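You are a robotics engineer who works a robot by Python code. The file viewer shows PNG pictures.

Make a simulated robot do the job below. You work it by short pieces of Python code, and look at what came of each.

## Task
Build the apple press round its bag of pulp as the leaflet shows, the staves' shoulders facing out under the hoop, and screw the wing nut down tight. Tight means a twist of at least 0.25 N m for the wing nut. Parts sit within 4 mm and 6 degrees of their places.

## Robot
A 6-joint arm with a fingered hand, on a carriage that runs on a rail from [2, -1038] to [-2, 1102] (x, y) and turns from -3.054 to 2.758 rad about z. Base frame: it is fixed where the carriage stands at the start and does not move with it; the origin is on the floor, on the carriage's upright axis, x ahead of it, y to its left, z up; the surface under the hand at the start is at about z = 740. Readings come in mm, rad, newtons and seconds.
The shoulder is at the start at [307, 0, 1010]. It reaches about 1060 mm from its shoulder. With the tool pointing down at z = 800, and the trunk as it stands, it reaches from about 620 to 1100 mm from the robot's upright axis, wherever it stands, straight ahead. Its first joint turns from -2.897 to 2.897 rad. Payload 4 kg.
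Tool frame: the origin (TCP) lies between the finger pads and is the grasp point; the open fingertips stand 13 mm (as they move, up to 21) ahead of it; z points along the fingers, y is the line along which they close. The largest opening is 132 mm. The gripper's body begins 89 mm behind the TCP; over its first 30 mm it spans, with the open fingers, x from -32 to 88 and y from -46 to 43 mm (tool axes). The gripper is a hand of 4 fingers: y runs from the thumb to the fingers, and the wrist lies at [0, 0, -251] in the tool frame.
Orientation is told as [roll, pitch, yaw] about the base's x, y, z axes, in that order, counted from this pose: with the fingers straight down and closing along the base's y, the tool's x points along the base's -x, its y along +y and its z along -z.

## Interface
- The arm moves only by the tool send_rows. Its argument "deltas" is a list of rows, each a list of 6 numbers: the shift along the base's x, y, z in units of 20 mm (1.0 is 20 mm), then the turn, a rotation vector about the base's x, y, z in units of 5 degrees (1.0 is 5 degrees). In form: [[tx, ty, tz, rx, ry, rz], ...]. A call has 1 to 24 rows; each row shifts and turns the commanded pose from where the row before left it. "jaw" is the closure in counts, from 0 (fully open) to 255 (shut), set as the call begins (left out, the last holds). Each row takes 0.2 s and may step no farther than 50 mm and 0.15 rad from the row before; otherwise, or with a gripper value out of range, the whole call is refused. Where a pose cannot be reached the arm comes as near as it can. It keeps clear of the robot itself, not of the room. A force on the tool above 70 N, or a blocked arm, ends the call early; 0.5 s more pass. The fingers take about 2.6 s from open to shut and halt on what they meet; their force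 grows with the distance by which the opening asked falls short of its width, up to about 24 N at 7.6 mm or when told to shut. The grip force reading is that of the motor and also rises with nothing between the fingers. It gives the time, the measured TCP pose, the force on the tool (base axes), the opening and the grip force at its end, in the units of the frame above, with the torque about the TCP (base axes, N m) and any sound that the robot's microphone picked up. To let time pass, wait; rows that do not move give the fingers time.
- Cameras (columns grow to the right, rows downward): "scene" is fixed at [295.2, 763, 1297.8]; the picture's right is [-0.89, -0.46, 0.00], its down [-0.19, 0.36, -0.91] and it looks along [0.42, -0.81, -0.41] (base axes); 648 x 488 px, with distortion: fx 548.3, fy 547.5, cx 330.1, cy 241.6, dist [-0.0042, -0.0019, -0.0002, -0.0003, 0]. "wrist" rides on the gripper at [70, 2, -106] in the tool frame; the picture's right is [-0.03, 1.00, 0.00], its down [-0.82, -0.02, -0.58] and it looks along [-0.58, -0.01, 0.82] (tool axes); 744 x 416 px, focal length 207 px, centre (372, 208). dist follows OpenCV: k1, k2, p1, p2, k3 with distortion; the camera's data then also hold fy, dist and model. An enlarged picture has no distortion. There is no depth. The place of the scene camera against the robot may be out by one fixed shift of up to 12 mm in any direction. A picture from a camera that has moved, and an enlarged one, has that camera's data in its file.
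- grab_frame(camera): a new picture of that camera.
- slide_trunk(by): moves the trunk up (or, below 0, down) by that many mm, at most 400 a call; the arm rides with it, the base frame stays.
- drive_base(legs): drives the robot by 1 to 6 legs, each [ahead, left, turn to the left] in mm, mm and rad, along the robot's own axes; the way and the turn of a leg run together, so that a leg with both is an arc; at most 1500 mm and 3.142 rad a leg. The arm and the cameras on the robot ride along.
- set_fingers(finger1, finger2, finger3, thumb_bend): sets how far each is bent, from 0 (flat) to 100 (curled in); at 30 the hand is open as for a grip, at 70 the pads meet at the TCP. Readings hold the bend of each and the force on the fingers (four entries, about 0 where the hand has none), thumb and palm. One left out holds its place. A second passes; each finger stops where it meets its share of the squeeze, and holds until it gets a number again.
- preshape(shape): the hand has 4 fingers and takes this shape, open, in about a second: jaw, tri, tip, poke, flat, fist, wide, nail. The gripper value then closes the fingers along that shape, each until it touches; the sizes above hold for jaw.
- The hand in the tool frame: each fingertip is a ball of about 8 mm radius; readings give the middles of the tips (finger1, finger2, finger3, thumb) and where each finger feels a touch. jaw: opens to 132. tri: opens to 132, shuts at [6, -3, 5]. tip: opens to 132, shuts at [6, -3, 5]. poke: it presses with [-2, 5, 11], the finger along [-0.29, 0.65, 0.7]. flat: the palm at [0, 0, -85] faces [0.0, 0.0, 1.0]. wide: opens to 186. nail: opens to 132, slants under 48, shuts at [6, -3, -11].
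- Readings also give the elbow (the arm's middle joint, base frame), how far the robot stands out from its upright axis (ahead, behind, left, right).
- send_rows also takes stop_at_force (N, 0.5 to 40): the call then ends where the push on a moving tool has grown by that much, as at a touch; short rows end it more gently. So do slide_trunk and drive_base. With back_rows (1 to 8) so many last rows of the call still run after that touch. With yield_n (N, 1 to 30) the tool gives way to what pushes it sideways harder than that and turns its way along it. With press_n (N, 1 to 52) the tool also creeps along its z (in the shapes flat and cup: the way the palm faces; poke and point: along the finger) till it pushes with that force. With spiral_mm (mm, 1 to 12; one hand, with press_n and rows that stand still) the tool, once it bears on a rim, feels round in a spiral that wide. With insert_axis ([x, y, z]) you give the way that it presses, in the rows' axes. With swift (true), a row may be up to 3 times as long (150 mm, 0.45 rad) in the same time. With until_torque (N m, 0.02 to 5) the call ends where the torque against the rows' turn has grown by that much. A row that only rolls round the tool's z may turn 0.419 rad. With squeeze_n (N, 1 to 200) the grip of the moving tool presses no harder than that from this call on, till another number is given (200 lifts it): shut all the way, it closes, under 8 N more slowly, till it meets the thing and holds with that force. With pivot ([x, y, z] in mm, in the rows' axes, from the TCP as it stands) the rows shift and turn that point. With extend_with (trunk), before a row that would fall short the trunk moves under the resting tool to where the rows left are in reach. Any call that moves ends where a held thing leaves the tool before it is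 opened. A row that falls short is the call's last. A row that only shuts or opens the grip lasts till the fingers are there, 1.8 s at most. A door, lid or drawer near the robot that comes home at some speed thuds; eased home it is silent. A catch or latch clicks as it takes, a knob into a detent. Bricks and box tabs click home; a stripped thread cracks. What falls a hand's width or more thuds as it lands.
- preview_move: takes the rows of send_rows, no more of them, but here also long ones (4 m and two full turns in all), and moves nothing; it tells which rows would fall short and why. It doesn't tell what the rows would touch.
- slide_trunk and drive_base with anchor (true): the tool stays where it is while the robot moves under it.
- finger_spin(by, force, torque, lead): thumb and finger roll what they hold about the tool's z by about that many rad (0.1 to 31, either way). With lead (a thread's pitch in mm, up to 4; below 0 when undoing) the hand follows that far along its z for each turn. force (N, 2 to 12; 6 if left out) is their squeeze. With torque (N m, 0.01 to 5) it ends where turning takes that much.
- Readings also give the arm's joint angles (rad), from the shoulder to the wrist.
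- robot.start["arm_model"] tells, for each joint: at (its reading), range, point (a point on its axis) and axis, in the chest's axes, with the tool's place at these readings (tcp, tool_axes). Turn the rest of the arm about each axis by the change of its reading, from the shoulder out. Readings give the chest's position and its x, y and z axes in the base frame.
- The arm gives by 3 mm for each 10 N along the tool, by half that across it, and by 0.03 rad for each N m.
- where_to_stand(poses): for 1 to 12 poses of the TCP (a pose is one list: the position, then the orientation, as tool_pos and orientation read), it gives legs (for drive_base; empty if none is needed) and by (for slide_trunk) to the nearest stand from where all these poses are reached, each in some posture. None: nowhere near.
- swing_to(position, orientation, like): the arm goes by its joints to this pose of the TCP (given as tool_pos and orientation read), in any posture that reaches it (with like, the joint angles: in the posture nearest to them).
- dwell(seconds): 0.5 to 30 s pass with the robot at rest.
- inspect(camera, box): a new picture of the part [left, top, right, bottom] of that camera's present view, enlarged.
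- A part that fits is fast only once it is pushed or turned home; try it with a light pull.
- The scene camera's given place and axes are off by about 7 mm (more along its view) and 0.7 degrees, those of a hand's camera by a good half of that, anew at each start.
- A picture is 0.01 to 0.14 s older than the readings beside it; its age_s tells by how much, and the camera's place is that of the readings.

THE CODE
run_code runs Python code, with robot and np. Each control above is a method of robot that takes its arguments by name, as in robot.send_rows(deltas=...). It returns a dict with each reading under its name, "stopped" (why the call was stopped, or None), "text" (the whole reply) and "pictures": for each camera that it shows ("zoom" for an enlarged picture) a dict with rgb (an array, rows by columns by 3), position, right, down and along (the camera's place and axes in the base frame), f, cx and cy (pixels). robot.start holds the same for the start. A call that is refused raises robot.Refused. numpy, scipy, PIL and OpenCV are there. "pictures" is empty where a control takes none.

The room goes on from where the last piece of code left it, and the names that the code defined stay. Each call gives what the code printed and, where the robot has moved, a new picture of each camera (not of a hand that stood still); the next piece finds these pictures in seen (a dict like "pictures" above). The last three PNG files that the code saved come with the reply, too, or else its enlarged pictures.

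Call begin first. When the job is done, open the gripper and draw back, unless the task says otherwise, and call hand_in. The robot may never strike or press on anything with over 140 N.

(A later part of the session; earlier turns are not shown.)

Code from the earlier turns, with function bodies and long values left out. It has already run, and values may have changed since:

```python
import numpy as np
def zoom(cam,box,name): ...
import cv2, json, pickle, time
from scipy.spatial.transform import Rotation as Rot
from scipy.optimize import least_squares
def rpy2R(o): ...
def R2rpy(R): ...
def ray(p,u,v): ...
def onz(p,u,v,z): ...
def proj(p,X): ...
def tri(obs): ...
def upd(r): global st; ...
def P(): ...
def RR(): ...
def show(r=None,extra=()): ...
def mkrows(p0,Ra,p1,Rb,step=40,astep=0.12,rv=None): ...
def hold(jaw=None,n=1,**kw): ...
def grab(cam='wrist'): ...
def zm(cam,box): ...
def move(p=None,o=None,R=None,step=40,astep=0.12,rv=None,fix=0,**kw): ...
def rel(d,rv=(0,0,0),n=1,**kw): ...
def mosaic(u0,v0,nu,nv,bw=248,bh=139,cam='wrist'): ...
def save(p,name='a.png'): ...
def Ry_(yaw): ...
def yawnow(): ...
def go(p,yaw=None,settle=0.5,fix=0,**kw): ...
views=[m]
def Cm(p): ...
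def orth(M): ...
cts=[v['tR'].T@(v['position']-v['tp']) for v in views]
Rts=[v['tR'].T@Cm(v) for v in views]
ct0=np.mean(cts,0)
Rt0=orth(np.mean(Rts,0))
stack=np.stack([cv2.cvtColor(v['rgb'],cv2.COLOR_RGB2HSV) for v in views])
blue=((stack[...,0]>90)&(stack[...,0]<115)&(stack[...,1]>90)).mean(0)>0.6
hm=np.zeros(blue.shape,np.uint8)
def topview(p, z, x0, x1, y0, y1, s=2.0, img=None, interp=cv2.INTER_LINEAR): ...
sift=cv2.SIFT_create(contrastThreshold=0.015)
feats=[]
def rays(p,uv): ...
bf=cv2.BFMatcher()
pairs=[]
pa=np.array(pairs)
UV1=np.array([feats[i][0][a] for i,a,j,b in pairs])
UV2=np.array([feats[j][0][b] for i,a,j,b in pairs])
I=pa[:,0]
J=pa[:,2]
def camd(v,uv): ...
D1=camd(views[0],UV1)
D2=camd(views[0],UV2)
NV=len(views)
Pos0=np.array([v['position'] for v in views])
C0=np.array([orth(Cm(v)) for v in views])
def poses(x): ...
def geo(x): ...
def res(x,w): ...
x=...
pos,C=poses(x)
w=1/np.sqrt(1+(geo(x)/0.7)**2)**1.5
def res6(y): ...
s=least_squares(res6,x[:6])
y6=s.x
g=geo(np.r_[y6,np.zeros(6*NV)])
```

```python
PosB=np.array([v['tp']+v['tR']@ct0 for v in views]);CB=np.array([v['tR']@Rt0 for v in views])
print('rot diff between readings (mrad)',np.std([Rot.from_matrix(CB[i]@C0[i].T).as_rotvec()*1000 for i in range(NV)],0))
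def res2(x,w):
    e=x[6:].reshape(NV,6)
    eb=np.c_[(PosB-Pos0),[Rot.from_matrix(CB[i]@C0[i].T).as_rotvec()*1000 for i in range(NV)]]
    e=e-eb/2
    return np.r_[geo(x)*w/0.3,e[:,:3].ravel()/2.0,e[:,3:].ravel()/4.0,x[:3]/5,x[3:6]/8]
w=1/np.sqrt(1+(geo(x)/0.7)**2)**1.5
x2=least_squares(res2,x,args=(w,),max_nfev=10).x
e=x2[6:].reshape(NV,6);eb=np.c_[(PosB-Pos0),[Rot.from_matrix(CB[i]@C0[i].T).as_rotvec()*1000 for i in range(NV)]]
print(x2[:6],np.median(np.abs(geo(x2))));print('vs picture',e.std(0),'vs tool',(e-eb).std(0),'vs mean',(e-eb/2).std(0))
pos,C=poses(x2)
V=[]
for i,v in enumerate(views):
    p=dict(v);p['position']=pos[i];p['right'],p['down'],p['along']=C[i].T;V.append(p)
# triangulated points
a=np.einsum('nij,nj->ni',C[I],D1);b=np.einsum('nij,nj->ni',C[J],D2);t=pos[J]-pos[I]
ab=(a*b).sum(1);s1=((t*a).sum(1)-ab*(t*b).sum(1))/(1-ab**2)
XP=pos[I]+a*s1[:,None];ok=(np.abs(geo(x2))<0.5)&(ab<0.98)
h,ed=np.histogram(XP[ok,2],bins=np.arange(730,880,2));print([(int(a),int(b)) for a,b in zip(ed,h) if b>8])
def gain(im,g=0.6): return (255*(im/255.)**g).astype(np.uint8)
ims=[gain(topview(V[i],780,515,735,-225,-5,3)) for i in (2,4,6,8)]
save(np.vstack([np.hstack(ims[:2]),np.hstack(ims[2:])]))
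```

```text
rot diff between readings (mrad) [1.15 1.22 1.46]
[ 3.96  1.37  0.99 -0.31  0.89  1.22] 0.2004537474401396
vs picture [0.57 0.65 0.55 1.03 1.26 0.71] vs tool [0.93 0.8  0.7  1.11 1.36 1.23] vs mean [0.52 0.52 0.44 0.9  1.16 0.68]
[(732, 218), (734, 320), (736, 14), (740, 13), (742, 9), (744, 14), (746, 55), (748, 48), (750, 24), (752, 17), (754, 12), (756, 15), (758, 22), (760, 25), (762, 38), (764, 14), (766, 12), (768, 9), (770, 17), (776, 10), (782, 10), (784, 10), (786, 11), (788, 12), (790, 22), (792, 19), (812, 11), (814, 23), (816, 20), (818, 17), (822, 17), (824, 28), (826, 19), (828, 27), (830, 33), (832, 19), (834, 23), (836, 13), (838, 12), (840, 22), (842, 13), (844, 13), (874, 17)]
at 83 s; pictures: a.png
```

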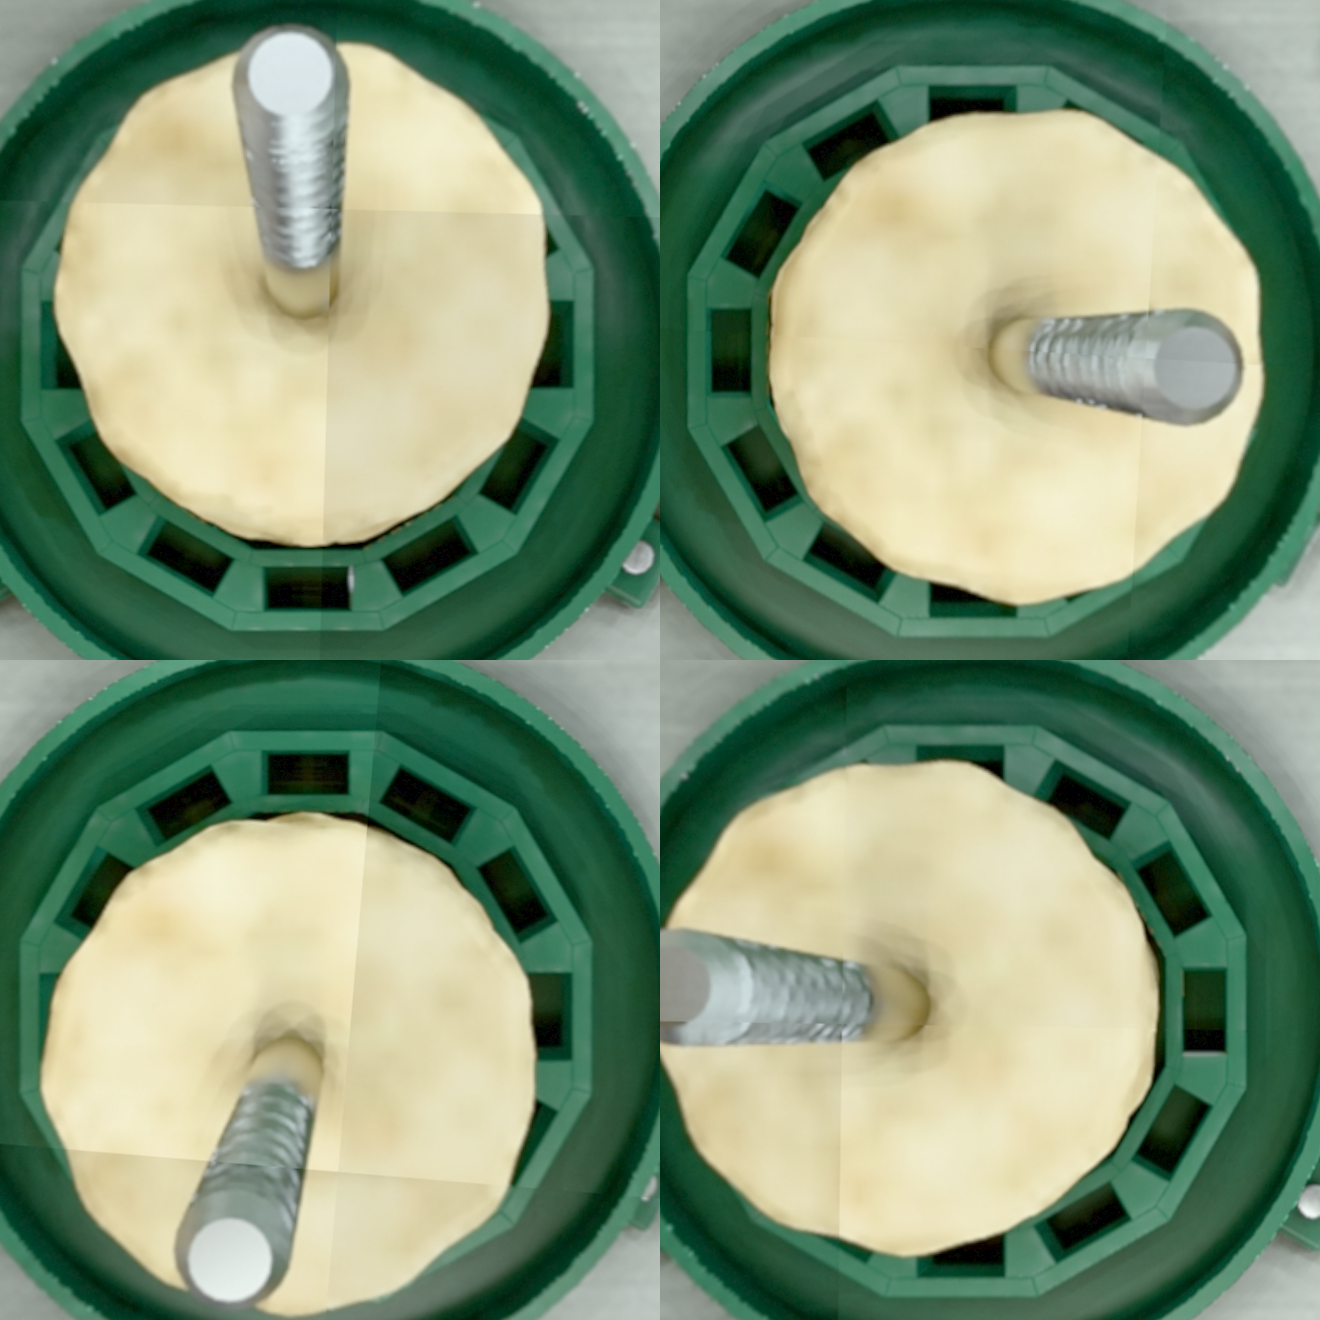

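```python
from scipy.ndimage import map_coordinates, gaussian_filter
def prep(p,g=0.6,sig=0.8):
    if 'g' not in p:
        im=(p['rgb'].astype(np.float32)/255)**g
        p['g']=np.stack([gaussian_filter(im[...,c],sig) for c in range(3)],-1)
    return p['g']
def find_edges(p,A,T,rng=5,thr=0.02,along=2):
    # A: 3D points, T: 3D tangents. returns image edge points, normals, strength
    g=prep(p);uv=proj(p,A);t=proj(p,A+T*0.2)-uv;t/=np.linalg.norm(t,axis=1)[:,None]+1e-9
    n=np.c_[-t[:,1],t[:,0]];s=np.arange(-rng-1,rng+1.01,0.5)
    prof=0
    for a in np.linspace(-along,along,3):
        q=uv[:,None,:]+n[:,None,:]*s[None,:,None]+t[:,None,:]*a
        prof=prof+np.stack([map_coordinates(g[...,c],[q[...,1],q[...,0]],order=1,mode='nearest') for c in range(3)],-1)/3
    gr=np.linalg.norm(prof[:,2:]-prof[:,:-2],axis=2);ss=s[1:-1]
    k=np.clip((gr*np.exp(-0.5*(ss/(rng*1.2))**2)).argmax(1),1,len(ss)-2);i=np.arange(len(k))
    a,b,c=gr[i,k-1],gr[i,k],gr[i,k+1];off=ss[k]+0.5*np.clip(0.5*(a-c)/(a-2*b+c-1e-9),-1,1)
    H,Wd=g.shape[:2]
    ok=(b>thr)&(uv[:,0]>3)&(uv[:,0]<Wd-4)&(uv[:,1]>3)&(uv[:,1]<H-4)&(b>=a)&(b>=c)
    return uv+n*off[:,None],n,ok
def segs2pts(segs,n=6,m=0.12):
    segs=np.array(segs,float);f=np.linspace(m,1-m,n)
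    A=segs[:,None,0]*(1-f)[None,:,None]+segs[:,None,1]*f[None,:,None]
    T=segs[:,1]-segs[:,0];T=T/np.linalg.norm(T,axis=1)[:,None]
    return A.reshape(-1,3),np.repeat(T,n,0)
def edgefit(model,x0,ps,vis=None,rngs=(8,5,3,2),prior=None,thr=0.02):
    x=np.array(x0,float);xi=x.copy()
    for rng in rngs:
        A,T=model(x);obs=[]
        for p in ps:
            e,n,ok=find_edges(p,A,T,rng,thr)
            if vis is not None: ok&=vis(p,A,x)
            obs.append((p,e[ok],n[ok],ok))
        def f(x):
            A,T=model(x)
            r=[((proj(p,A[ok])-e)*n).sum(1) for p,e,n,ok in obs]
            if prior is not None: r.append((x-xi)/np.array(prior))
            return np.concatenate(r)
        s=least_squares(f,x,loss='cauchy',f_scale=max(0.6,rng/4));x=s.x
    return x,float(np.median(np.abs(s.fun))),len(s.fun)
def draw(p,A,im=None,col=(255,0,0),r=1):
    im=gain(p['rgb'],0.8).copy() if im is None else im
    for u,v in proj(p,A):
        if abs(u)<1e4 and abs(v)<1e4: cv2.circle(im,(int(u*16),int(v*16)),int(r*16),col,-1,cv2.LINE_AA,4)
    return im
def er(a): return np.array([np.cos(a),np.sin(a),0.])
def et(a): return np.array([-np.sin(a),np.cos(a),0.])
def ringm(x):
    cx,cy,z,a0,ro,r1,r2,hw=x;c=np.array([cx,cy,z]);S=[]
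    for k in range(12):
        a=a0+k*np.pi/6;u=er(a);t=et(a);h=ro*np.tan(np.pi/12)
        S+=[(c+u*ro-t*h,c+u*ro+t*h),(c+u*r1-t*hw,c+u*r1+t*hw),(c+u*r2-t*hw,c+u*r2+t*hw),(c+u*r1-t*hw,c+u*r2-t*hw),(c+u*r1+t*hw,c+u*r2+t*hw)]
    return segs2pts(S,5,0.2)
def vis_bag(p,A,x):
    o=p['position'];ok=np.ones(len(A),bool)
    for z in (800,820,840,860):
        Q=A+(o-A)*((z-A[:,2])/(o[2]-A[:,2]))[:,None]
        ok&=np.hypot(Q[:,0]-x[0],Q[:,1]-x[1])>72
    return ok
xr,e,n=edgefit(ringm,[620,-107.5,789,0,93,73,87,13.5],V[:9],vis_bag);print(xr.round(3).tolist(),e,n)
save(draw(V[2],ringm(xr)[0])[0:560,480:1000])
print('spindle top',tri([(V[1],739,492),(V[4],732,434),(V[6],685,458),(V[0],750,310)]))
```

```text
[618.104, -107.371, 791.885, 0.001, 92.415, 72.01, 86.285, 14.181] 0.1703276091748915 837
spindle top (array([ 618.3 , -107.38, 1004.1 ]), [0.09445688592813294, 0.1728128733302845, 0.14590521279984037, 0.23644550274964812])
at 83 s; pictures: a.png
```

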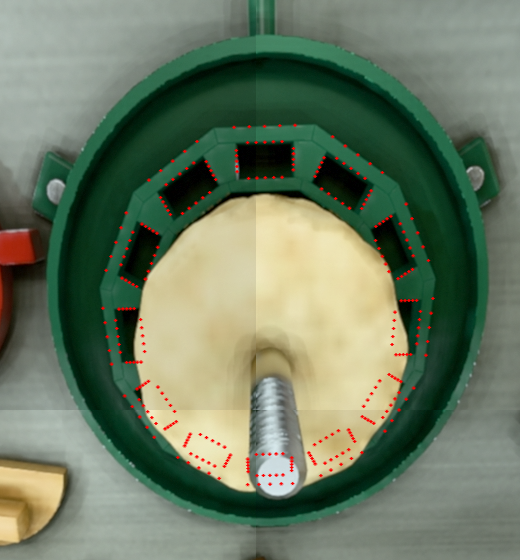

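```python
CAL=x2[:6].copy()
def fixcam(p):
    p=dict(p);C=orth(Cm(p));p['raw_position']=np.array(p['position'])
    p['position']=np.array(p['position'])+C@CAL[:3];C=C@Rot.from_rotvec(CAL[3:]/1000).as_matrix()
    p['right'],p['down'],p['along']=C.T;p['tp']=P();p['tR']=RR();return p
def wz(box): return fixcam(zm('wrist',box))
def wm(*a,**k): return fixcam(mosaic(*a,**k))
def look(X,half=62):
    # enlarged wrist picture centred on a point
    p=fixcam(grab());u,v=proj(p,X);hh=half*416/744
    u=np.clip(u,half,744-half);v=np.clip(v,hh,416-hh)
    return wz([u-half,v-hh,u+half,v+hh])
print(tri([(V[16],565,143),(V[18],604,626)]))
go([660,230,1000],-1.9,settle=0)
go([640,300,930],-1.9);SV=[wm(126,0,2,2)]
go([600,200,930],-0.3);SV.append(wm(126,0,2,2))
save(SV[0],'a.png');save(SV[1],'b.png')
```

```text
(array([601.72, 135.25, 876.  ]), [1.038443697527412, 1.0384436975273474])
at 91 s; pictures: scene, wrist, a.png, b.png
```

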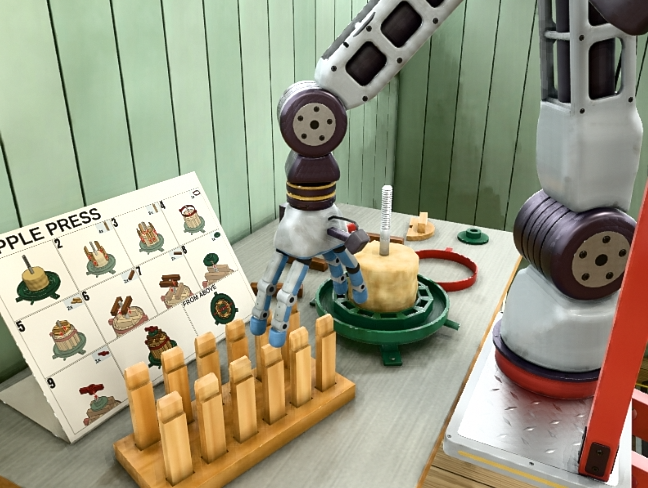

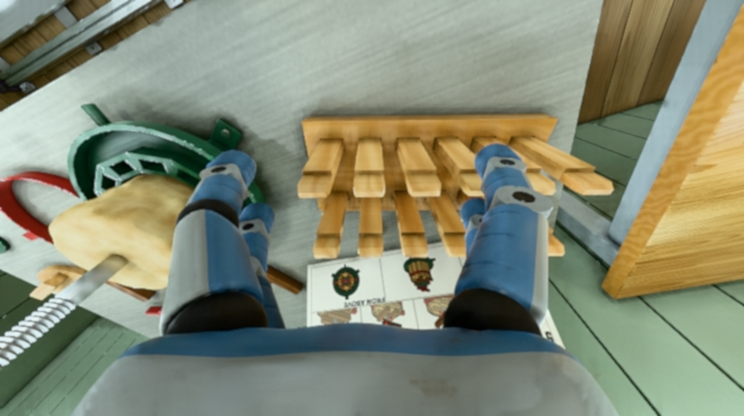

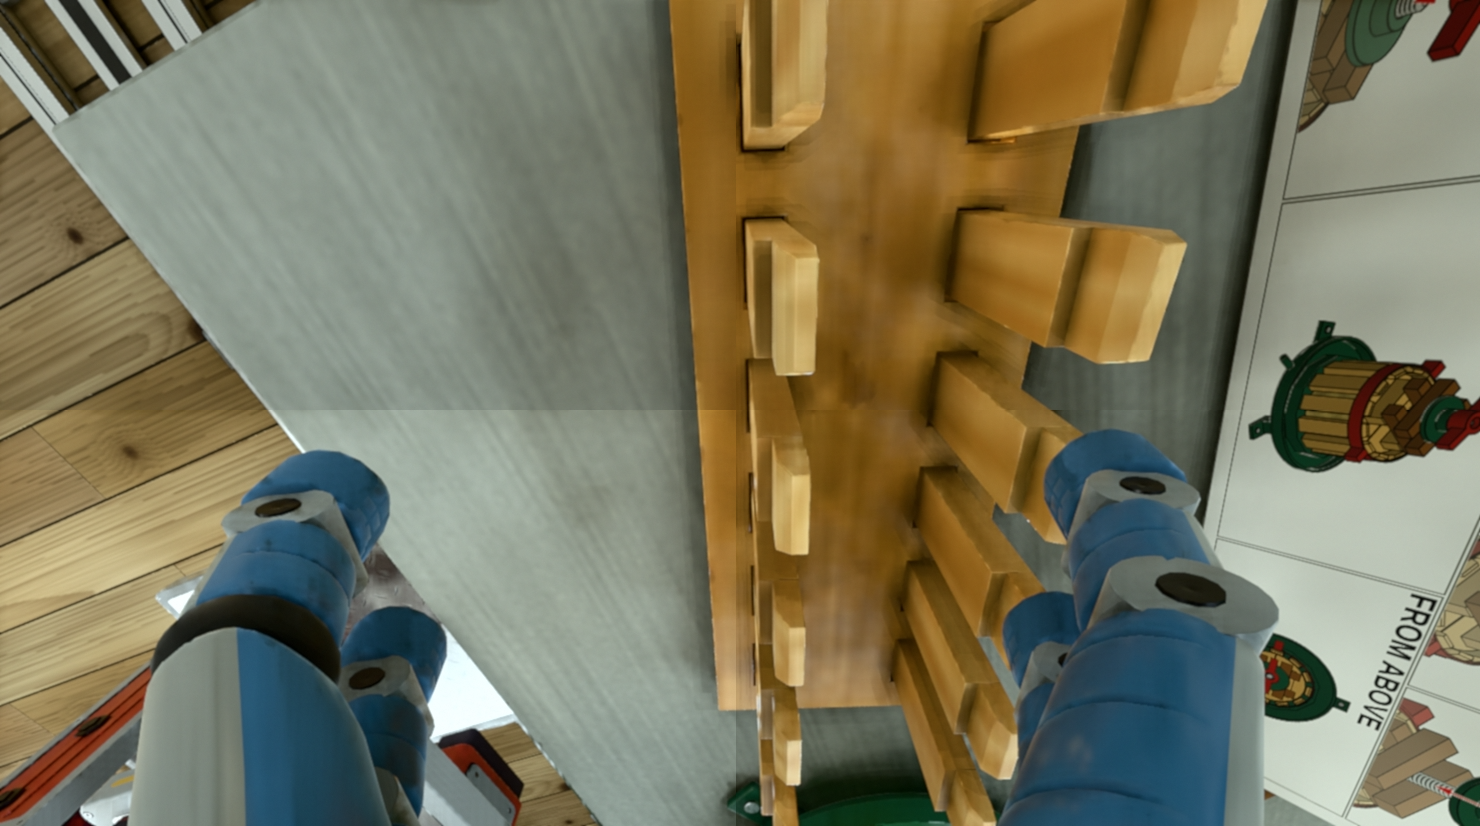

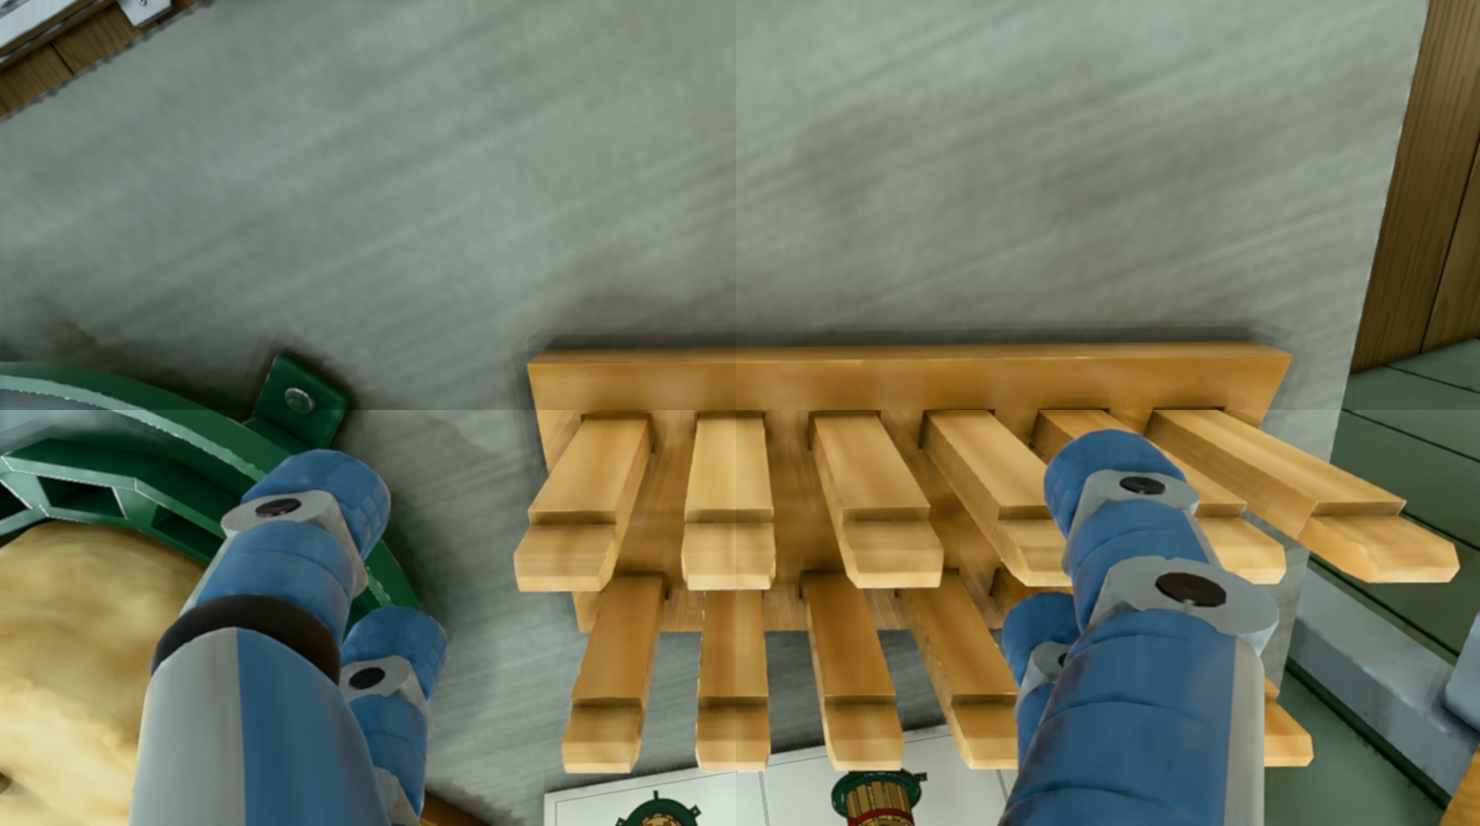

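```python
from scipy.spatial import ConvexHull
def prism(levels):
    # levels: (z,n0,n1,halfwidth) -> vertices, edges
    Vv=[];E=[]
    for i,(z,n0,n1,h) in enumerate(levels):
        Vv+=[(n0,-h,z),(n1,-h,z),(n1,h,z),(n0,h,z)]
        E+=[(4*i+k,4*i+(k+1)%4) for k in range(4)]
        if i: E+=[(4*i+k-4,4*i+k) for k in range(4)]
    return np.array(Vv,float),E
def occl(o,A,hulls,eps=0.25):
    hid=np.zeros(len(A),bool);D=o-A
    for Vv in hulls:
        eq=ConvexHull(Vv).equations;N=eq[:,:3];d=eq[:,3]+eps
        a=A@N.T+d;b=D@N.T
        with np.errstate(all='ignore'): t=-a/b
        lo=np.where(b<-1e-9,t,0).max(1).clip(0);hi=np.where(b>1e-9,t,1).min(1).clip(None,1)
        hid|=(lo<hi)&~((np.abs(b)<=1e-9)&(a>0)).any(1)
    return hid
def stave_parts(g):
    T,W,hs,T2,hc,a,b,c,L=g
    return [prism([(-L,-T/2,T/2,W/2),(-hs,-T/2,T/2,W/2)]),prism([(-hs,-T/2,-T/2+T2,W/2),(-hc,-T/2,-T/2+T2,W/2),(0,-T/2+a,-T/2+b,W/2-c)])]
def place(parts,pos,R): return [(Vv@R.T+pos,E) for Vv,E in parts]
def wire(parts,n=4,m=0.15): return segs2pts([(Vv[i],Vv[j]) for Vv,E in parts for i,j in E],n,m)
def Rz(a): return Rot.from_rotvec([0,0,a]).as_matrix()
def handmask(p,A):
    uv=proj(p,A);u=(uv[:,0]-p['cx'])/p['f']*619.9+737.1;v=(uv[:,1]-p['cy'])/p['f']*619.9+622.5
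    return hm[np.clip(v,0,825).astype(int),np.clip(u,0,1479).astype(int)]==0
print('top corners st0', tri([(V[16],565,143),(SV[1],520,583)]), tri([(V[16],644,168),(SV[1],598,583)]))
print('shoulder st1', tri([(V[16],730,181),(SV[1],686,510)]), tri([(V[16],808,210),(SV[1],772,510)]))
print('far st0', tri([(V[16],534,430),(SV[1],565,772)]), tri([(V[16],600,450),(SV[1],632,772)]))
print('st5', tri([(V[16],1299,440),(SV[1],1450,582)]))
print('rack', tri([(V[16],586,60),(SV[1],528,365)]), tri([(V[16],1216,305),(SV[1],1292,353)]))
```

```text
top corners st0 (array([602.23, 139.56, 888.17]), [1.469528829409743, 1.4695288294096243]) (array([608.29, 161.18, 890.34]), [1.230092711071546, 1.2300927110715483])
shoulder st1 (array([611.3 , 184.31, 854.79]), [0.23908495801360935, 0.2390849580137026]) (array([619.87, 210.23, 855.58]), [0.059899616072135724, 0.059899616072246496])
far st0 (array([684.14, 109.46, 880.17]), [0.044120992867315315, 0.04412099286714442]) (array([692.44, 132.61, 879.9 ]), [0.002813928737454864, 0.0028139287371997585])
st5 (array([696.01, 394.76, 878.91]), [0.29102435920599184, 0.29102435920587905])
rack (array([568.1 , 124.45, 761.03]), [0.2158397199183659, 0.21583971991832615]) (array([669.23, 429.95, 755.25]), [0.4244765687837904, 0.42447656878355766])
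at 91 s; pictures: none, as the robot has not moved
```

```python
def rackparts(x,offs=None):
    x0,y0,zt,a,pitch,row=x[:6];g=list(x[6:14])+[zt-758];out=[]
    for r_ in range(2):
        for i in range(6):
            p=np.array([x0,y0,zt])-er(a)*row*r_-et(a)*pitch*i
            out+=place(stave_parts(g),p,Rz(a))
    return out
def rackm(x): return wire(rackparts(x))
def rackvis(p,A,x): return ~occl(p['position'],A,[v for v,e in rackparts(x)])&handmask(p,A)&(A[:,2]>762)
x0=[606.5,152,880,np.pi-0.32,48,84,12,26,25,8,9,1,5,2]
RV=V[16:20]+SV
xk,e,n=edgefit(rackm,x0,RV,rackvis,rngs=(10,8,6,4,3,2),prior=[5,5,5,.1,3,5,2,2,3,2,3,1,1,1]);print(xk.round(3).tolist(),e,n)
A=wire(rackparts(xk),10,0.03)[0]
save(draw(SV[0],A[rackvis(SV[0],A,xk)],r=0.8)[:,600:1300],'a.png');save(draw(SV[1],A[rackvis(SV[1],A,xk)],r=0.8)[330:,480:],'b.png')
```

```text
[606.8, 147.465, 879.356, 2.821, 49.988, 80.177, 13.853, 27.975, 25.251, 9.247, 6.641, 0.137, 5.251, 1.895] 0.46981372115466313 2489
at 91 s; pictures: a.png, b.png
```

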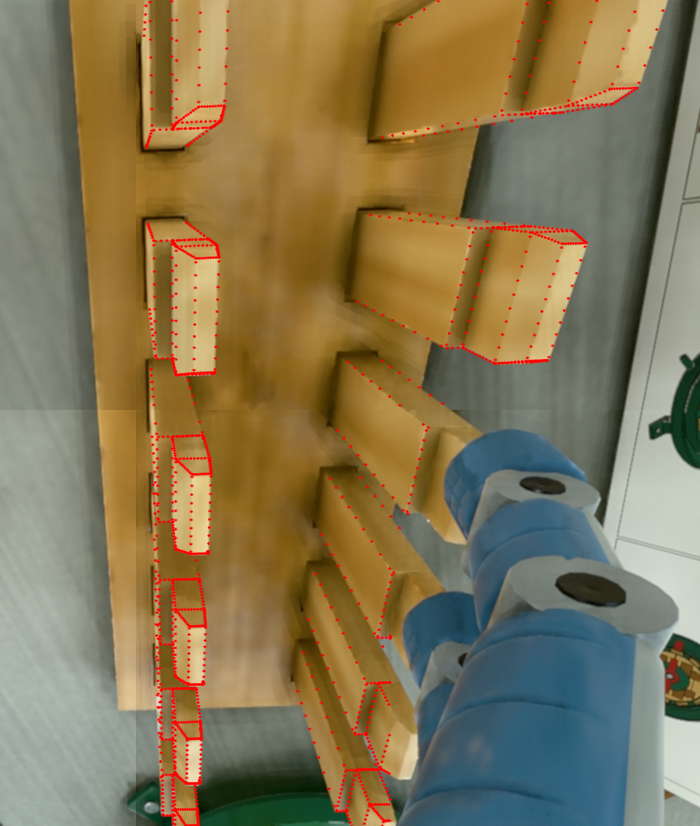

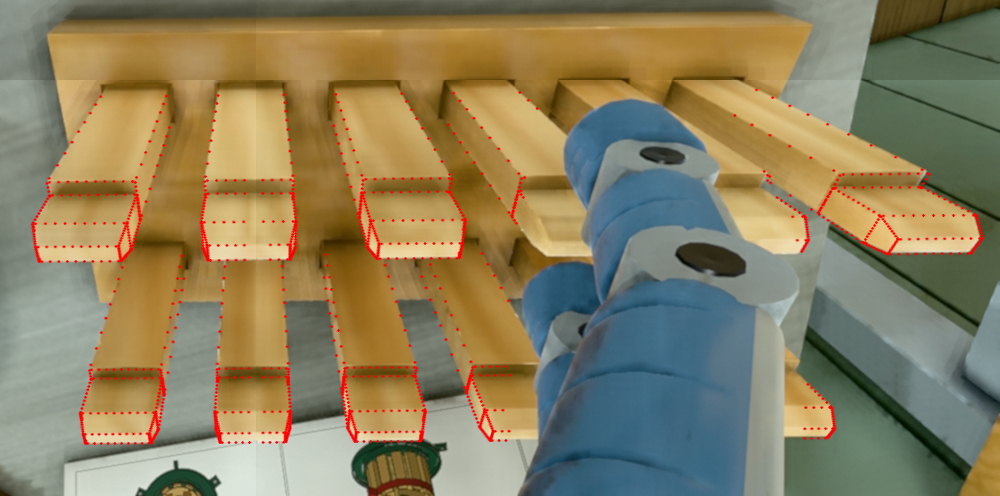

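```python
print('platform bolt',tri([(V[1],1339,463),(V[18],190,416)]))
b=tri([(V[1],1339,463),(V[18],190,416)])[0]
print('platform edge',onz(V[4],385,350,b[2]),onz(V[4],245,10,b[2]),onz(V[18],265,450,b[2]))
print('table edge',onz(V[4],350,5,734),onz(V[4],595,820,734),onz(V[18],180,5,734))
go([600,200,1060],0,settle=0);go([720,150,1000],0)
L1=wz([330,215,600,330])
go([700,60,1060],-1.57,settle=0);go([618,20,930],-1.57)
c1=look([618,-28,790],40)
save(L1,'a.png');save(gain(c1['rgb']),'b.png')
```

```text
platform bolt (array([399.59, 212.7 , 802.24]), [0.33784139932704643, 0.33784139932696255])
platform edge [ 419.31 -114.71  802.24] [412.33  25.25 802.24] [428.49 195.06 802.24]
table edge [429.19  37.13 734.  ] [ 426.36 -631.93  734.  ] [429.46 366.86 734.  ]
at 98 s; pictures: scene, wrist, a.png, b.png
```

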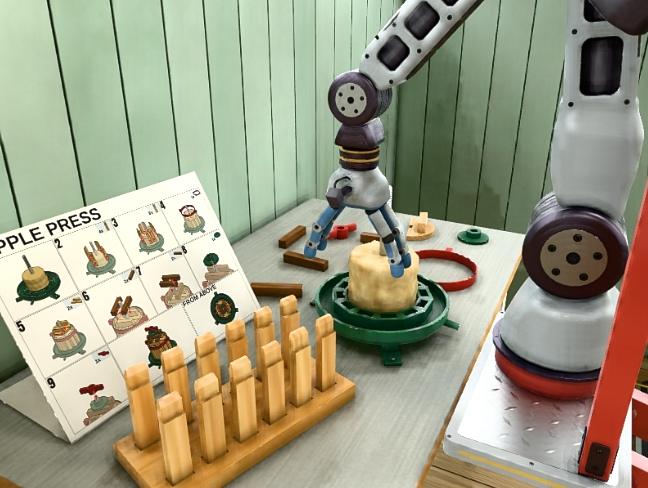

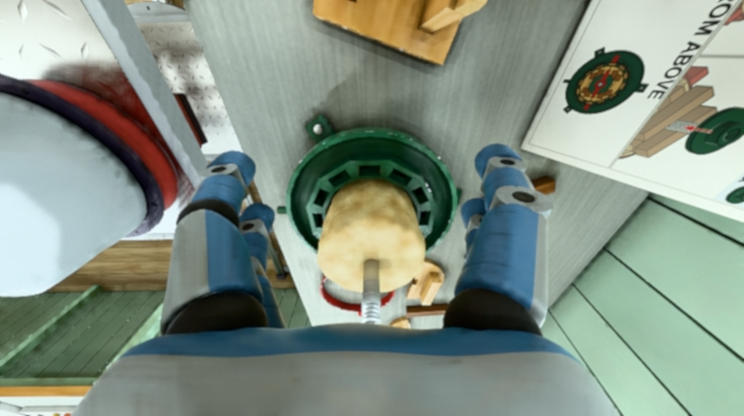

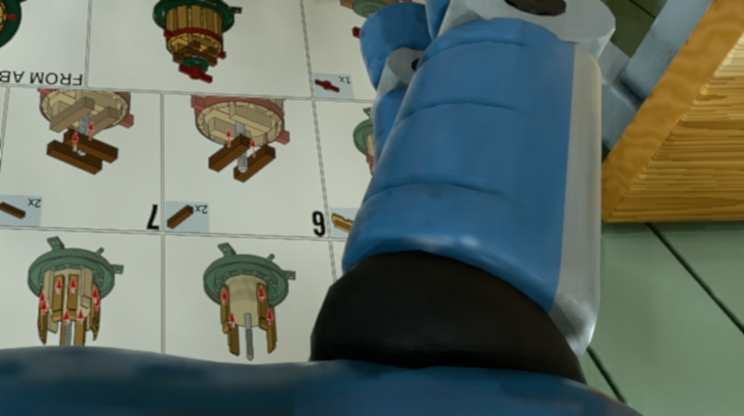

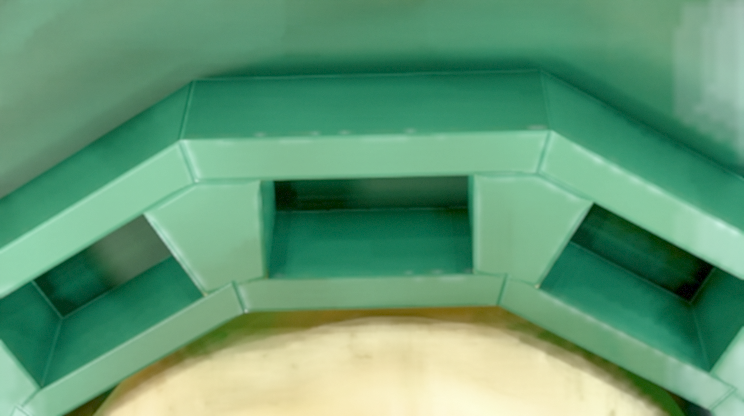

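```python
print('socket inner top',onz(c1,370,275,792));o,d=ray(c1,370,210);print('socket floor',o+d*((-107.4+72-o[1])/d[1]))
go([640,60,1080],-1.57,settle=0)
r=upd(robot.drive_base(legs=[[0,200,0]]));print(r['text'])
```

```text
socket inner top [618.05 -37.4  792.  ]
socket floor [617.98 -35.4  774.97]
time: 101.2
tool_pos: [637.5, 266.2, 1079.4]
orientation: [-0.002, -0.003, -1.567]
ft_force: [-0.5, -1.4, -0.4]
wrist_torque: [-0.01, 0.04, -0.02]
grip_width: 131.4
grip_force: 0.0
shape: jaw
bend: [30.0, 30.0, 30.0, 30.0]
finger forces: [0.1, 0.1, 0.1, 0.0, 0.0, 0.1]
fingertips: [[17.4, 74.3, 5.3], [-18.5, 73.2, 5.1], [-17.8, -72.6, 4.2], [17.8, -74.2, 5.2]]
joint angles: [-0.19, -0.155, 0.0, 2.11, -0.002, 1.189, 0.192]
elbow: [281.8, 196.5, 1436.6]
trunk travel left (down, up): [-325.0, 303.0]
robot x, y, heading: [-3.1, 203.8, -0.0]
stands out: [721.0, 300.0, 1130.0, 1470.0]
chest position: [306.4, 202.6, 1010.1]
chest axes: [[1.0, 0.0011, 0.0], [-0.0011, 1.0, 0.0], [0.0, 0.0, 1.0]]
at 101 s; pictures: scene, wrist
```

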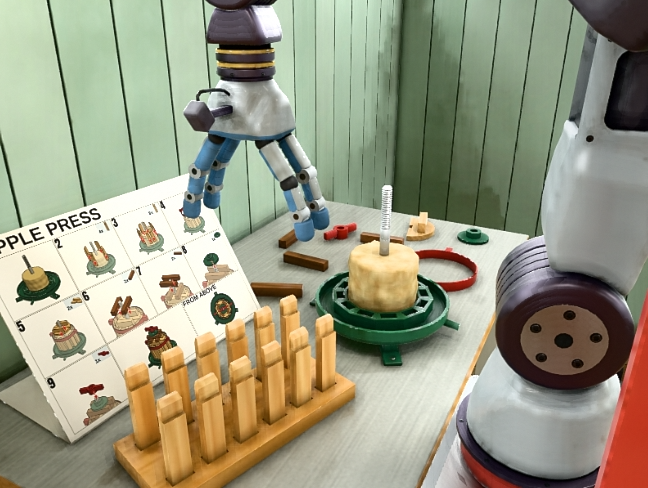

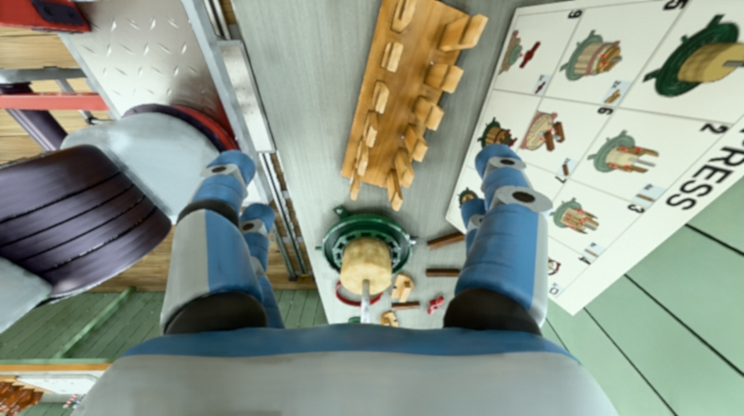

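```python
PC=np.array([618.2,-107.4,0]);RS=79.15
def sock(al,z,r=77.0): return PC+er(al)*r+np.array([0,0,z])
def wrapyaw(y,lo=-5.3,hi=0.6):
    while y>hi:y-=2*np.pi
    while y<lo:y+=2*np.pi
    return y
hold(215)
CV=[]
for ad in (90,180,270,0):
    al=np.radians(ad);yw=wrapyaw(al+np.pi/2)
    go(sock(al,1040),yw,settle=0)
    go(sock(al,940),yw);show(extra=['joint angles'])
    CV.append(wm(249,40,1,2))
    go(sock(al,1040),yw,settle=0)
save(np.hstack([draw(p,ringm(xr)[0]) for p in CV[:2]]),'a.png');save(np.hstack([draw(p,ringm(xr)[0]) for p in CV[2:]]),'b.png')
```

```text
t 108.9 pos [618.3, -27.9, 938.8] ori [0.0, -0.004, -3.138] F [0.5, -0.3, -0.1] T [-0.02, 0.02, 0.01] w 20.0 gf 0.0 stop None ('joint angles', [0.637, 0.124, 0.0, 2.227, -0.003, 0.794, 0.932])
t 115.2 pos [542.5, -106.0, 938.3] ori [0.001, -0.002, -1.573] F [-0.4, -0.2, 0.7] T [-0.03, 0.02, -0.01] w 20.0 gf 0.0 stop None ('joint angles', [0.922, 0.126, 0.0, 2.225, 0.0, 0.789, -0.918])
t 120.7 pos [617.1, -183.7, 940.9] ori [-0.004, -0.001, -0.002] F [-0.1, -0.7, -1.3] T [0.02, 0.0, -0.04] w 20.0 gf 0.1 stop None ('joint angles', [0.894, 0.332, 0.0, 1.922, -0.002, 0.881, -2.459])
t 130.8 pos [692.0, -108.9, 941.4] ori [0.001, -0.005, 1.569] F [-0.9, 0.6, -0.8] T [0.01, -0.05, 0.0] w 20.0 gf 0.0 stop None ('joint angles', [0.681, 0.342, 0.0, 1.908, 0.003, 0.897, 2.461])
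at 132 s; pictures: scene, wrist, a.png, b.png
```

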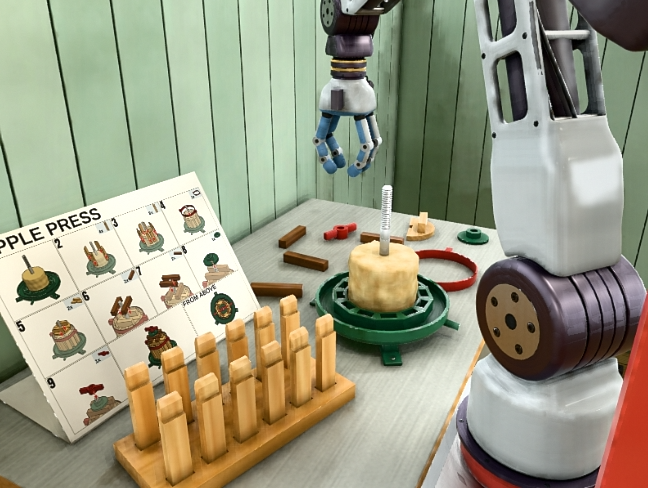

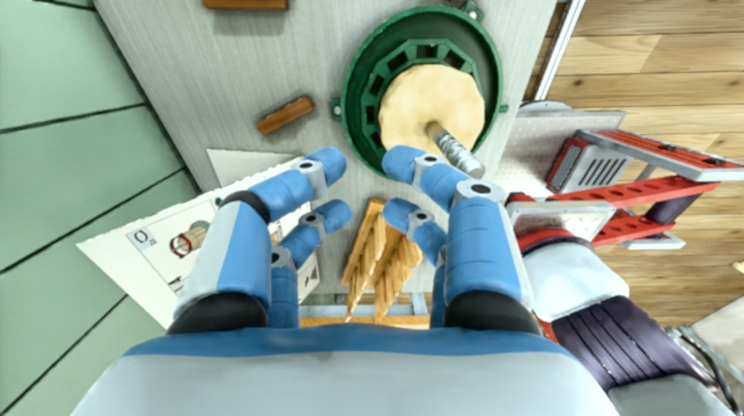

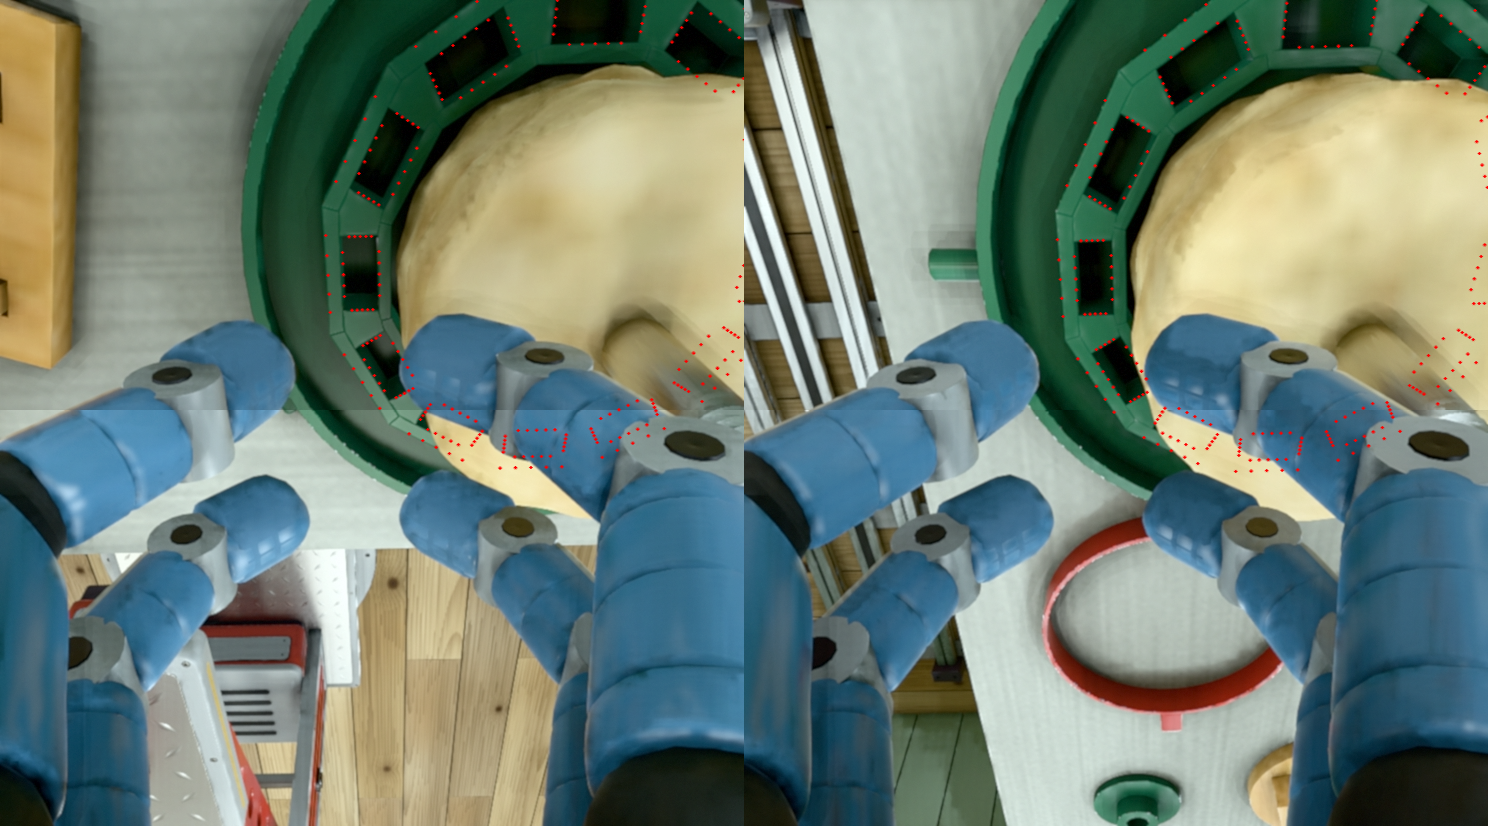

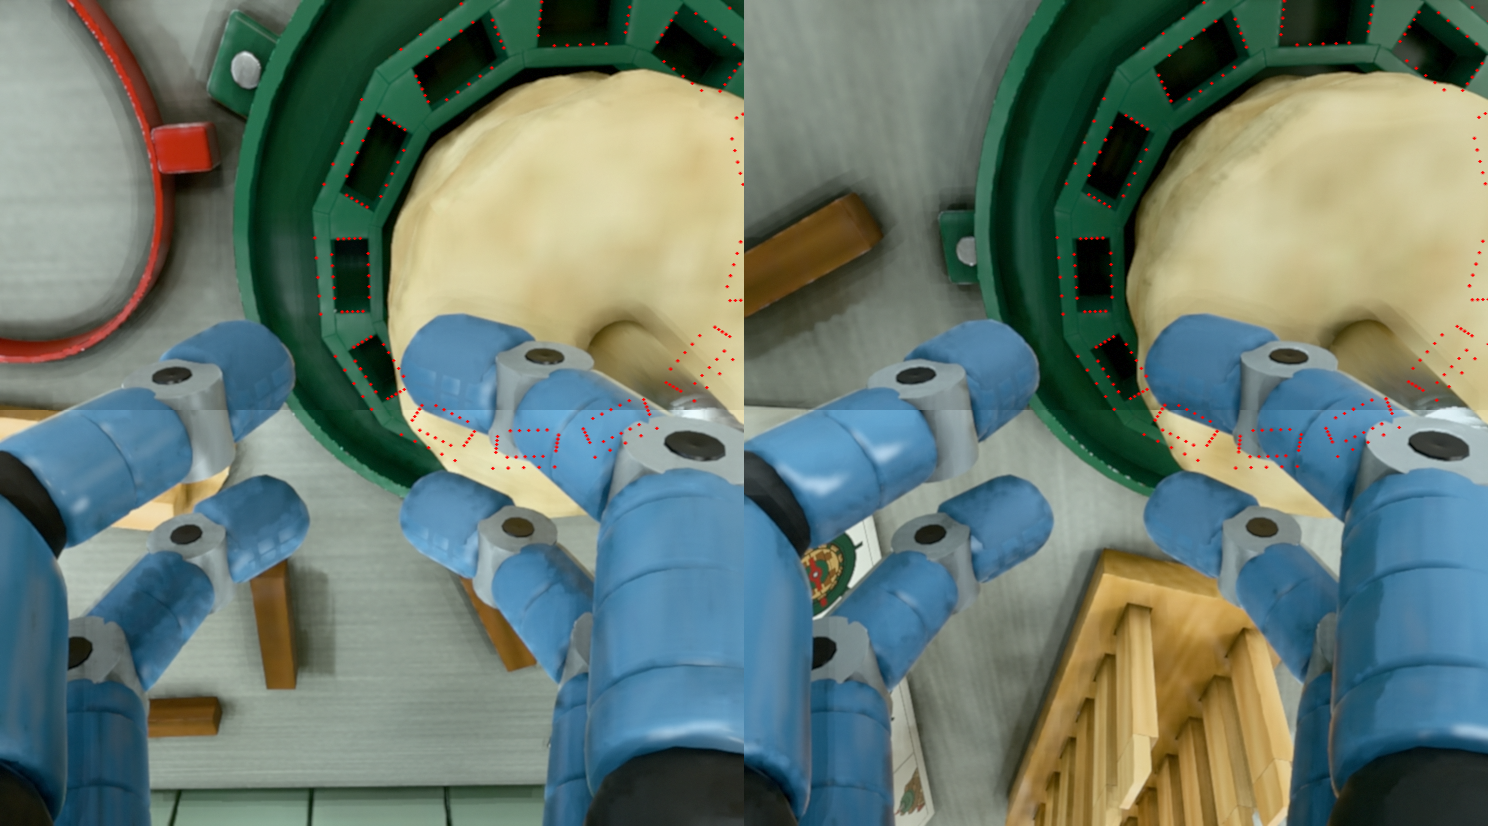

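```python
def shifted(p,x):
    q=dict(p);prep(p);q['g']=p['g'];Rr=Rot.from_rotvec(np.array(x[3:6])/1000).as_matrix()
    q['position']=p['position']+x[:3]
    for k in('right','down','along'):q[k]=Rr@p[k]
    return q
def locate(p,A,T,ok,rngs=(8,5,3,2),prior=(1.5,1.5,1.0,1.5,1.5,2.0),thr=0.02):
    A=A[ok];T=T[ok];x=np.zeros(6)
    for rng in rngs:
        e,n,k=find_edges(shifted(p,x),A,T,rng,thr)
        f=lambda x:np.r_[((proj(shifted(p,x),A[k])-e[k])*n[k]).sum(1),x/np.array(prior)*0.6]
        s=least_squares(f,x,loss='cauchy',f_scale=max(0.6,rng/4));x=s.x
    return shifted(p,x),x,float(np.median(np.abs(s.fun))),int(k.sum())
def bluemask(p,A,dil=7):
    if 'bm' not in p:
        h=cv2.cvtColor(p['rgb'],cv2.COLOR_RGB2HSV);b=((h[...,0]>95)&(h[...,0]<118)&(h[...,1]>70)).astype(np.uint8)
        b=cv2.morphologyEx(b,cv2.MORPH_OPEN,np.ones((5,5),np.uint8));b=cv2.morphologyEx(b,cv2.MORPH_CLOSE,np.ones((25,25),np.uint8))
        p['bm']=cv2.dilate(b,np.ones((dil,dil),np.uint8))
    uv=proj(p,A);H,Wd=p['bm'].shape
    return p['bm'][np.clip(uv[:,1],0,H-1).astype(int),np.clip(uv[:,0],0,Wd-1).astype(int)]==0
# camera in the tool frame after calibration
ctc=ct0+Rt0@CAL[:3];Rtc=Rt0@Rot.from_rotvec(CAL[3:]/1000).as_matrix()
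def toolpose(p):
    R=orth(Cm(p))@Rtc.T;return p['position']-R@ctc,R
def locring(p,extra=[]):
    A,T=ringm(xr);ok=vis_bag(p,A,xr)&bluemask(p,A)
    if extra: ok&=~occl(p['position'],A,extra,eps=-1.5)
    return locate(p,A,T,ok)
for p in CV+[c1]:
    q,x_,e,n=locring(p);print(x_,round(e,2),n,'tool',toolpose(q)[0],'read',p['tp'])
CVq=[locring(p)[0] for p in CV+[c1]]
print(edgefit(ringm,xr,CVq,lambda p,A,x:vis_bag(p,A,x)&bluemask(p,A),rngs=(3,2)))
go(sock(0,940),-4.712)
box=[290,50,476,154]
prev=None
for d in ([0,0,0],[2,0,0],[2,0,0],[-2,0,0],[-2,0,0],[0,2,0],[0,2,0],[0,-2,0],[0,-2,0],[0,0,-10],[0,0,10]):
    rel(d);upd(robot.dwell(seconds=0.5))
    p=wz(box);q,x_,e,n=locring(p);tp,R=toolpose(q)
    print(d,'vision',tp,np.round(R2rpy(R),4).tolist(),'pic',toolpose(p)[0],'read',P(),round(e,2),n)
```

```text
[ 1.23 -0.69 -0.88  0.28  6.68  0.71] 0.36 66 tool [619.07 -27.71 939.98] read [618.3 -27.9 938.8]
[-0.11  0.29 -0.53 -0.1  -0.19 -2.22] 0.24 85 tool [ 541.97 -105.74  938.06] read [ 542.5 -106.   938.3]
[-0.22  0.07 -0.97 -0.25 -0.31 -0.11] 0.23 77 tool [ 616.73 -182.41  940.15] read [ 617.1 -183.7  940.9]
[-0.27 -0.17 -0.59  0.44 -0.   -0.03] 0.2 78 tool [ 693.4  -108.75  939.89] read [ 692.  -108.9  941.4]
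[-0.3   1.08 -1.22  0.53  0.41  1.86] 0.16 28 tool [617.93  16.9  928.09] read [619.3  17.  928.9]
(array([ 618.07, -107.38,  791.92,    0.  ,   92.46,   71.62,   86.28,   14.29]), 0.21002972754943308, 382)
[0, 0, 0] vision [ 693.48 -106.86  939.32] [-0.0025, -0.0017, 1.568] pic [ 694.53 -107.21  939.77] read [ 694.1 -104.2  940.1] 0.33 47
[2, 0, 0] vision [ 695.69 -106.94  939.44] [-0.0029, -0.0022, 1.5676] pic [ 695.56 -107.35  939.91] read [ 695.9 -106.1  939.7] 0.3 42
[2, 0, 0] vision [ 698.08 -105.74  939.94] [-0.0013, -0.0016, 1.5681] pic [ 697.98 -105.9   939.67] read [ 697.9 -105.6  940.2] 0.24 48
[-2, 0, 0] vision [ 696.45 -105.38  940.23] [-0.0027, -0.001, 1.571] pic [ 696.3  -105.79  940.22] read [ 696.5 -105.2  940. ] 0.37 48
[-2, 0, 0] vision [ 694.18 -105.3   939.71] [-0.0033, -0.0016, 1.5683] pic [ 693.33 -105.    939.78] read [ 694.8 -103.9  940.8] 0.26 48
[0, 2, 0] vision [ 694.42 -103.23  940.06] [-0.0015, -0.0024, 1.5684] pic [ 694.24 -103.43  940.02] read [ 693.8 -102.4  940.2] 0.26 41
[0, 2, 0] vision [ 694.17 -100.85  939.91] [-0.0027, -0.0015, 1.5684] pic [ 694.53 -101.21  940.27] read [ 694.2 -101.1  940.9] 0.21 41
[0, -2, 0] vision [ 693.47 -102.6   939.87] [-0.0023, -0.0029, 1.5683] pic [ 693.96 -103.07  940.06] read [ 692.6 -102.8  940. ] 0.32 49
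[0, -2, 0] vision [ 694.57 -104.02  939.81] [-0.0011, -0.0006, 1.5679] pic [ 694.6  -104.    940.61] read [ 694.3 -103.4  940.2] 0.25 42
[0, 0, -10] vision [ 694.46 -104.13  928.54] [-0.002, -0.0007, 1.5682] pic [ 692.86 -105.01  928.1 ] read [ 693.8 -104.3  929.6] 0.29 36
[0, 0, 10] vision [ 693.52 -103.15  938.84] [-0.0036, -0.0026, 1.5692] pic [ 693.26 -103.29  937.85] read [ 693.  -102.9  939.5] 0.25 47
at 144 s; pictures: scene, wrist, 289_zoom.png, 292_zoom.png, 295_zoom.png
```

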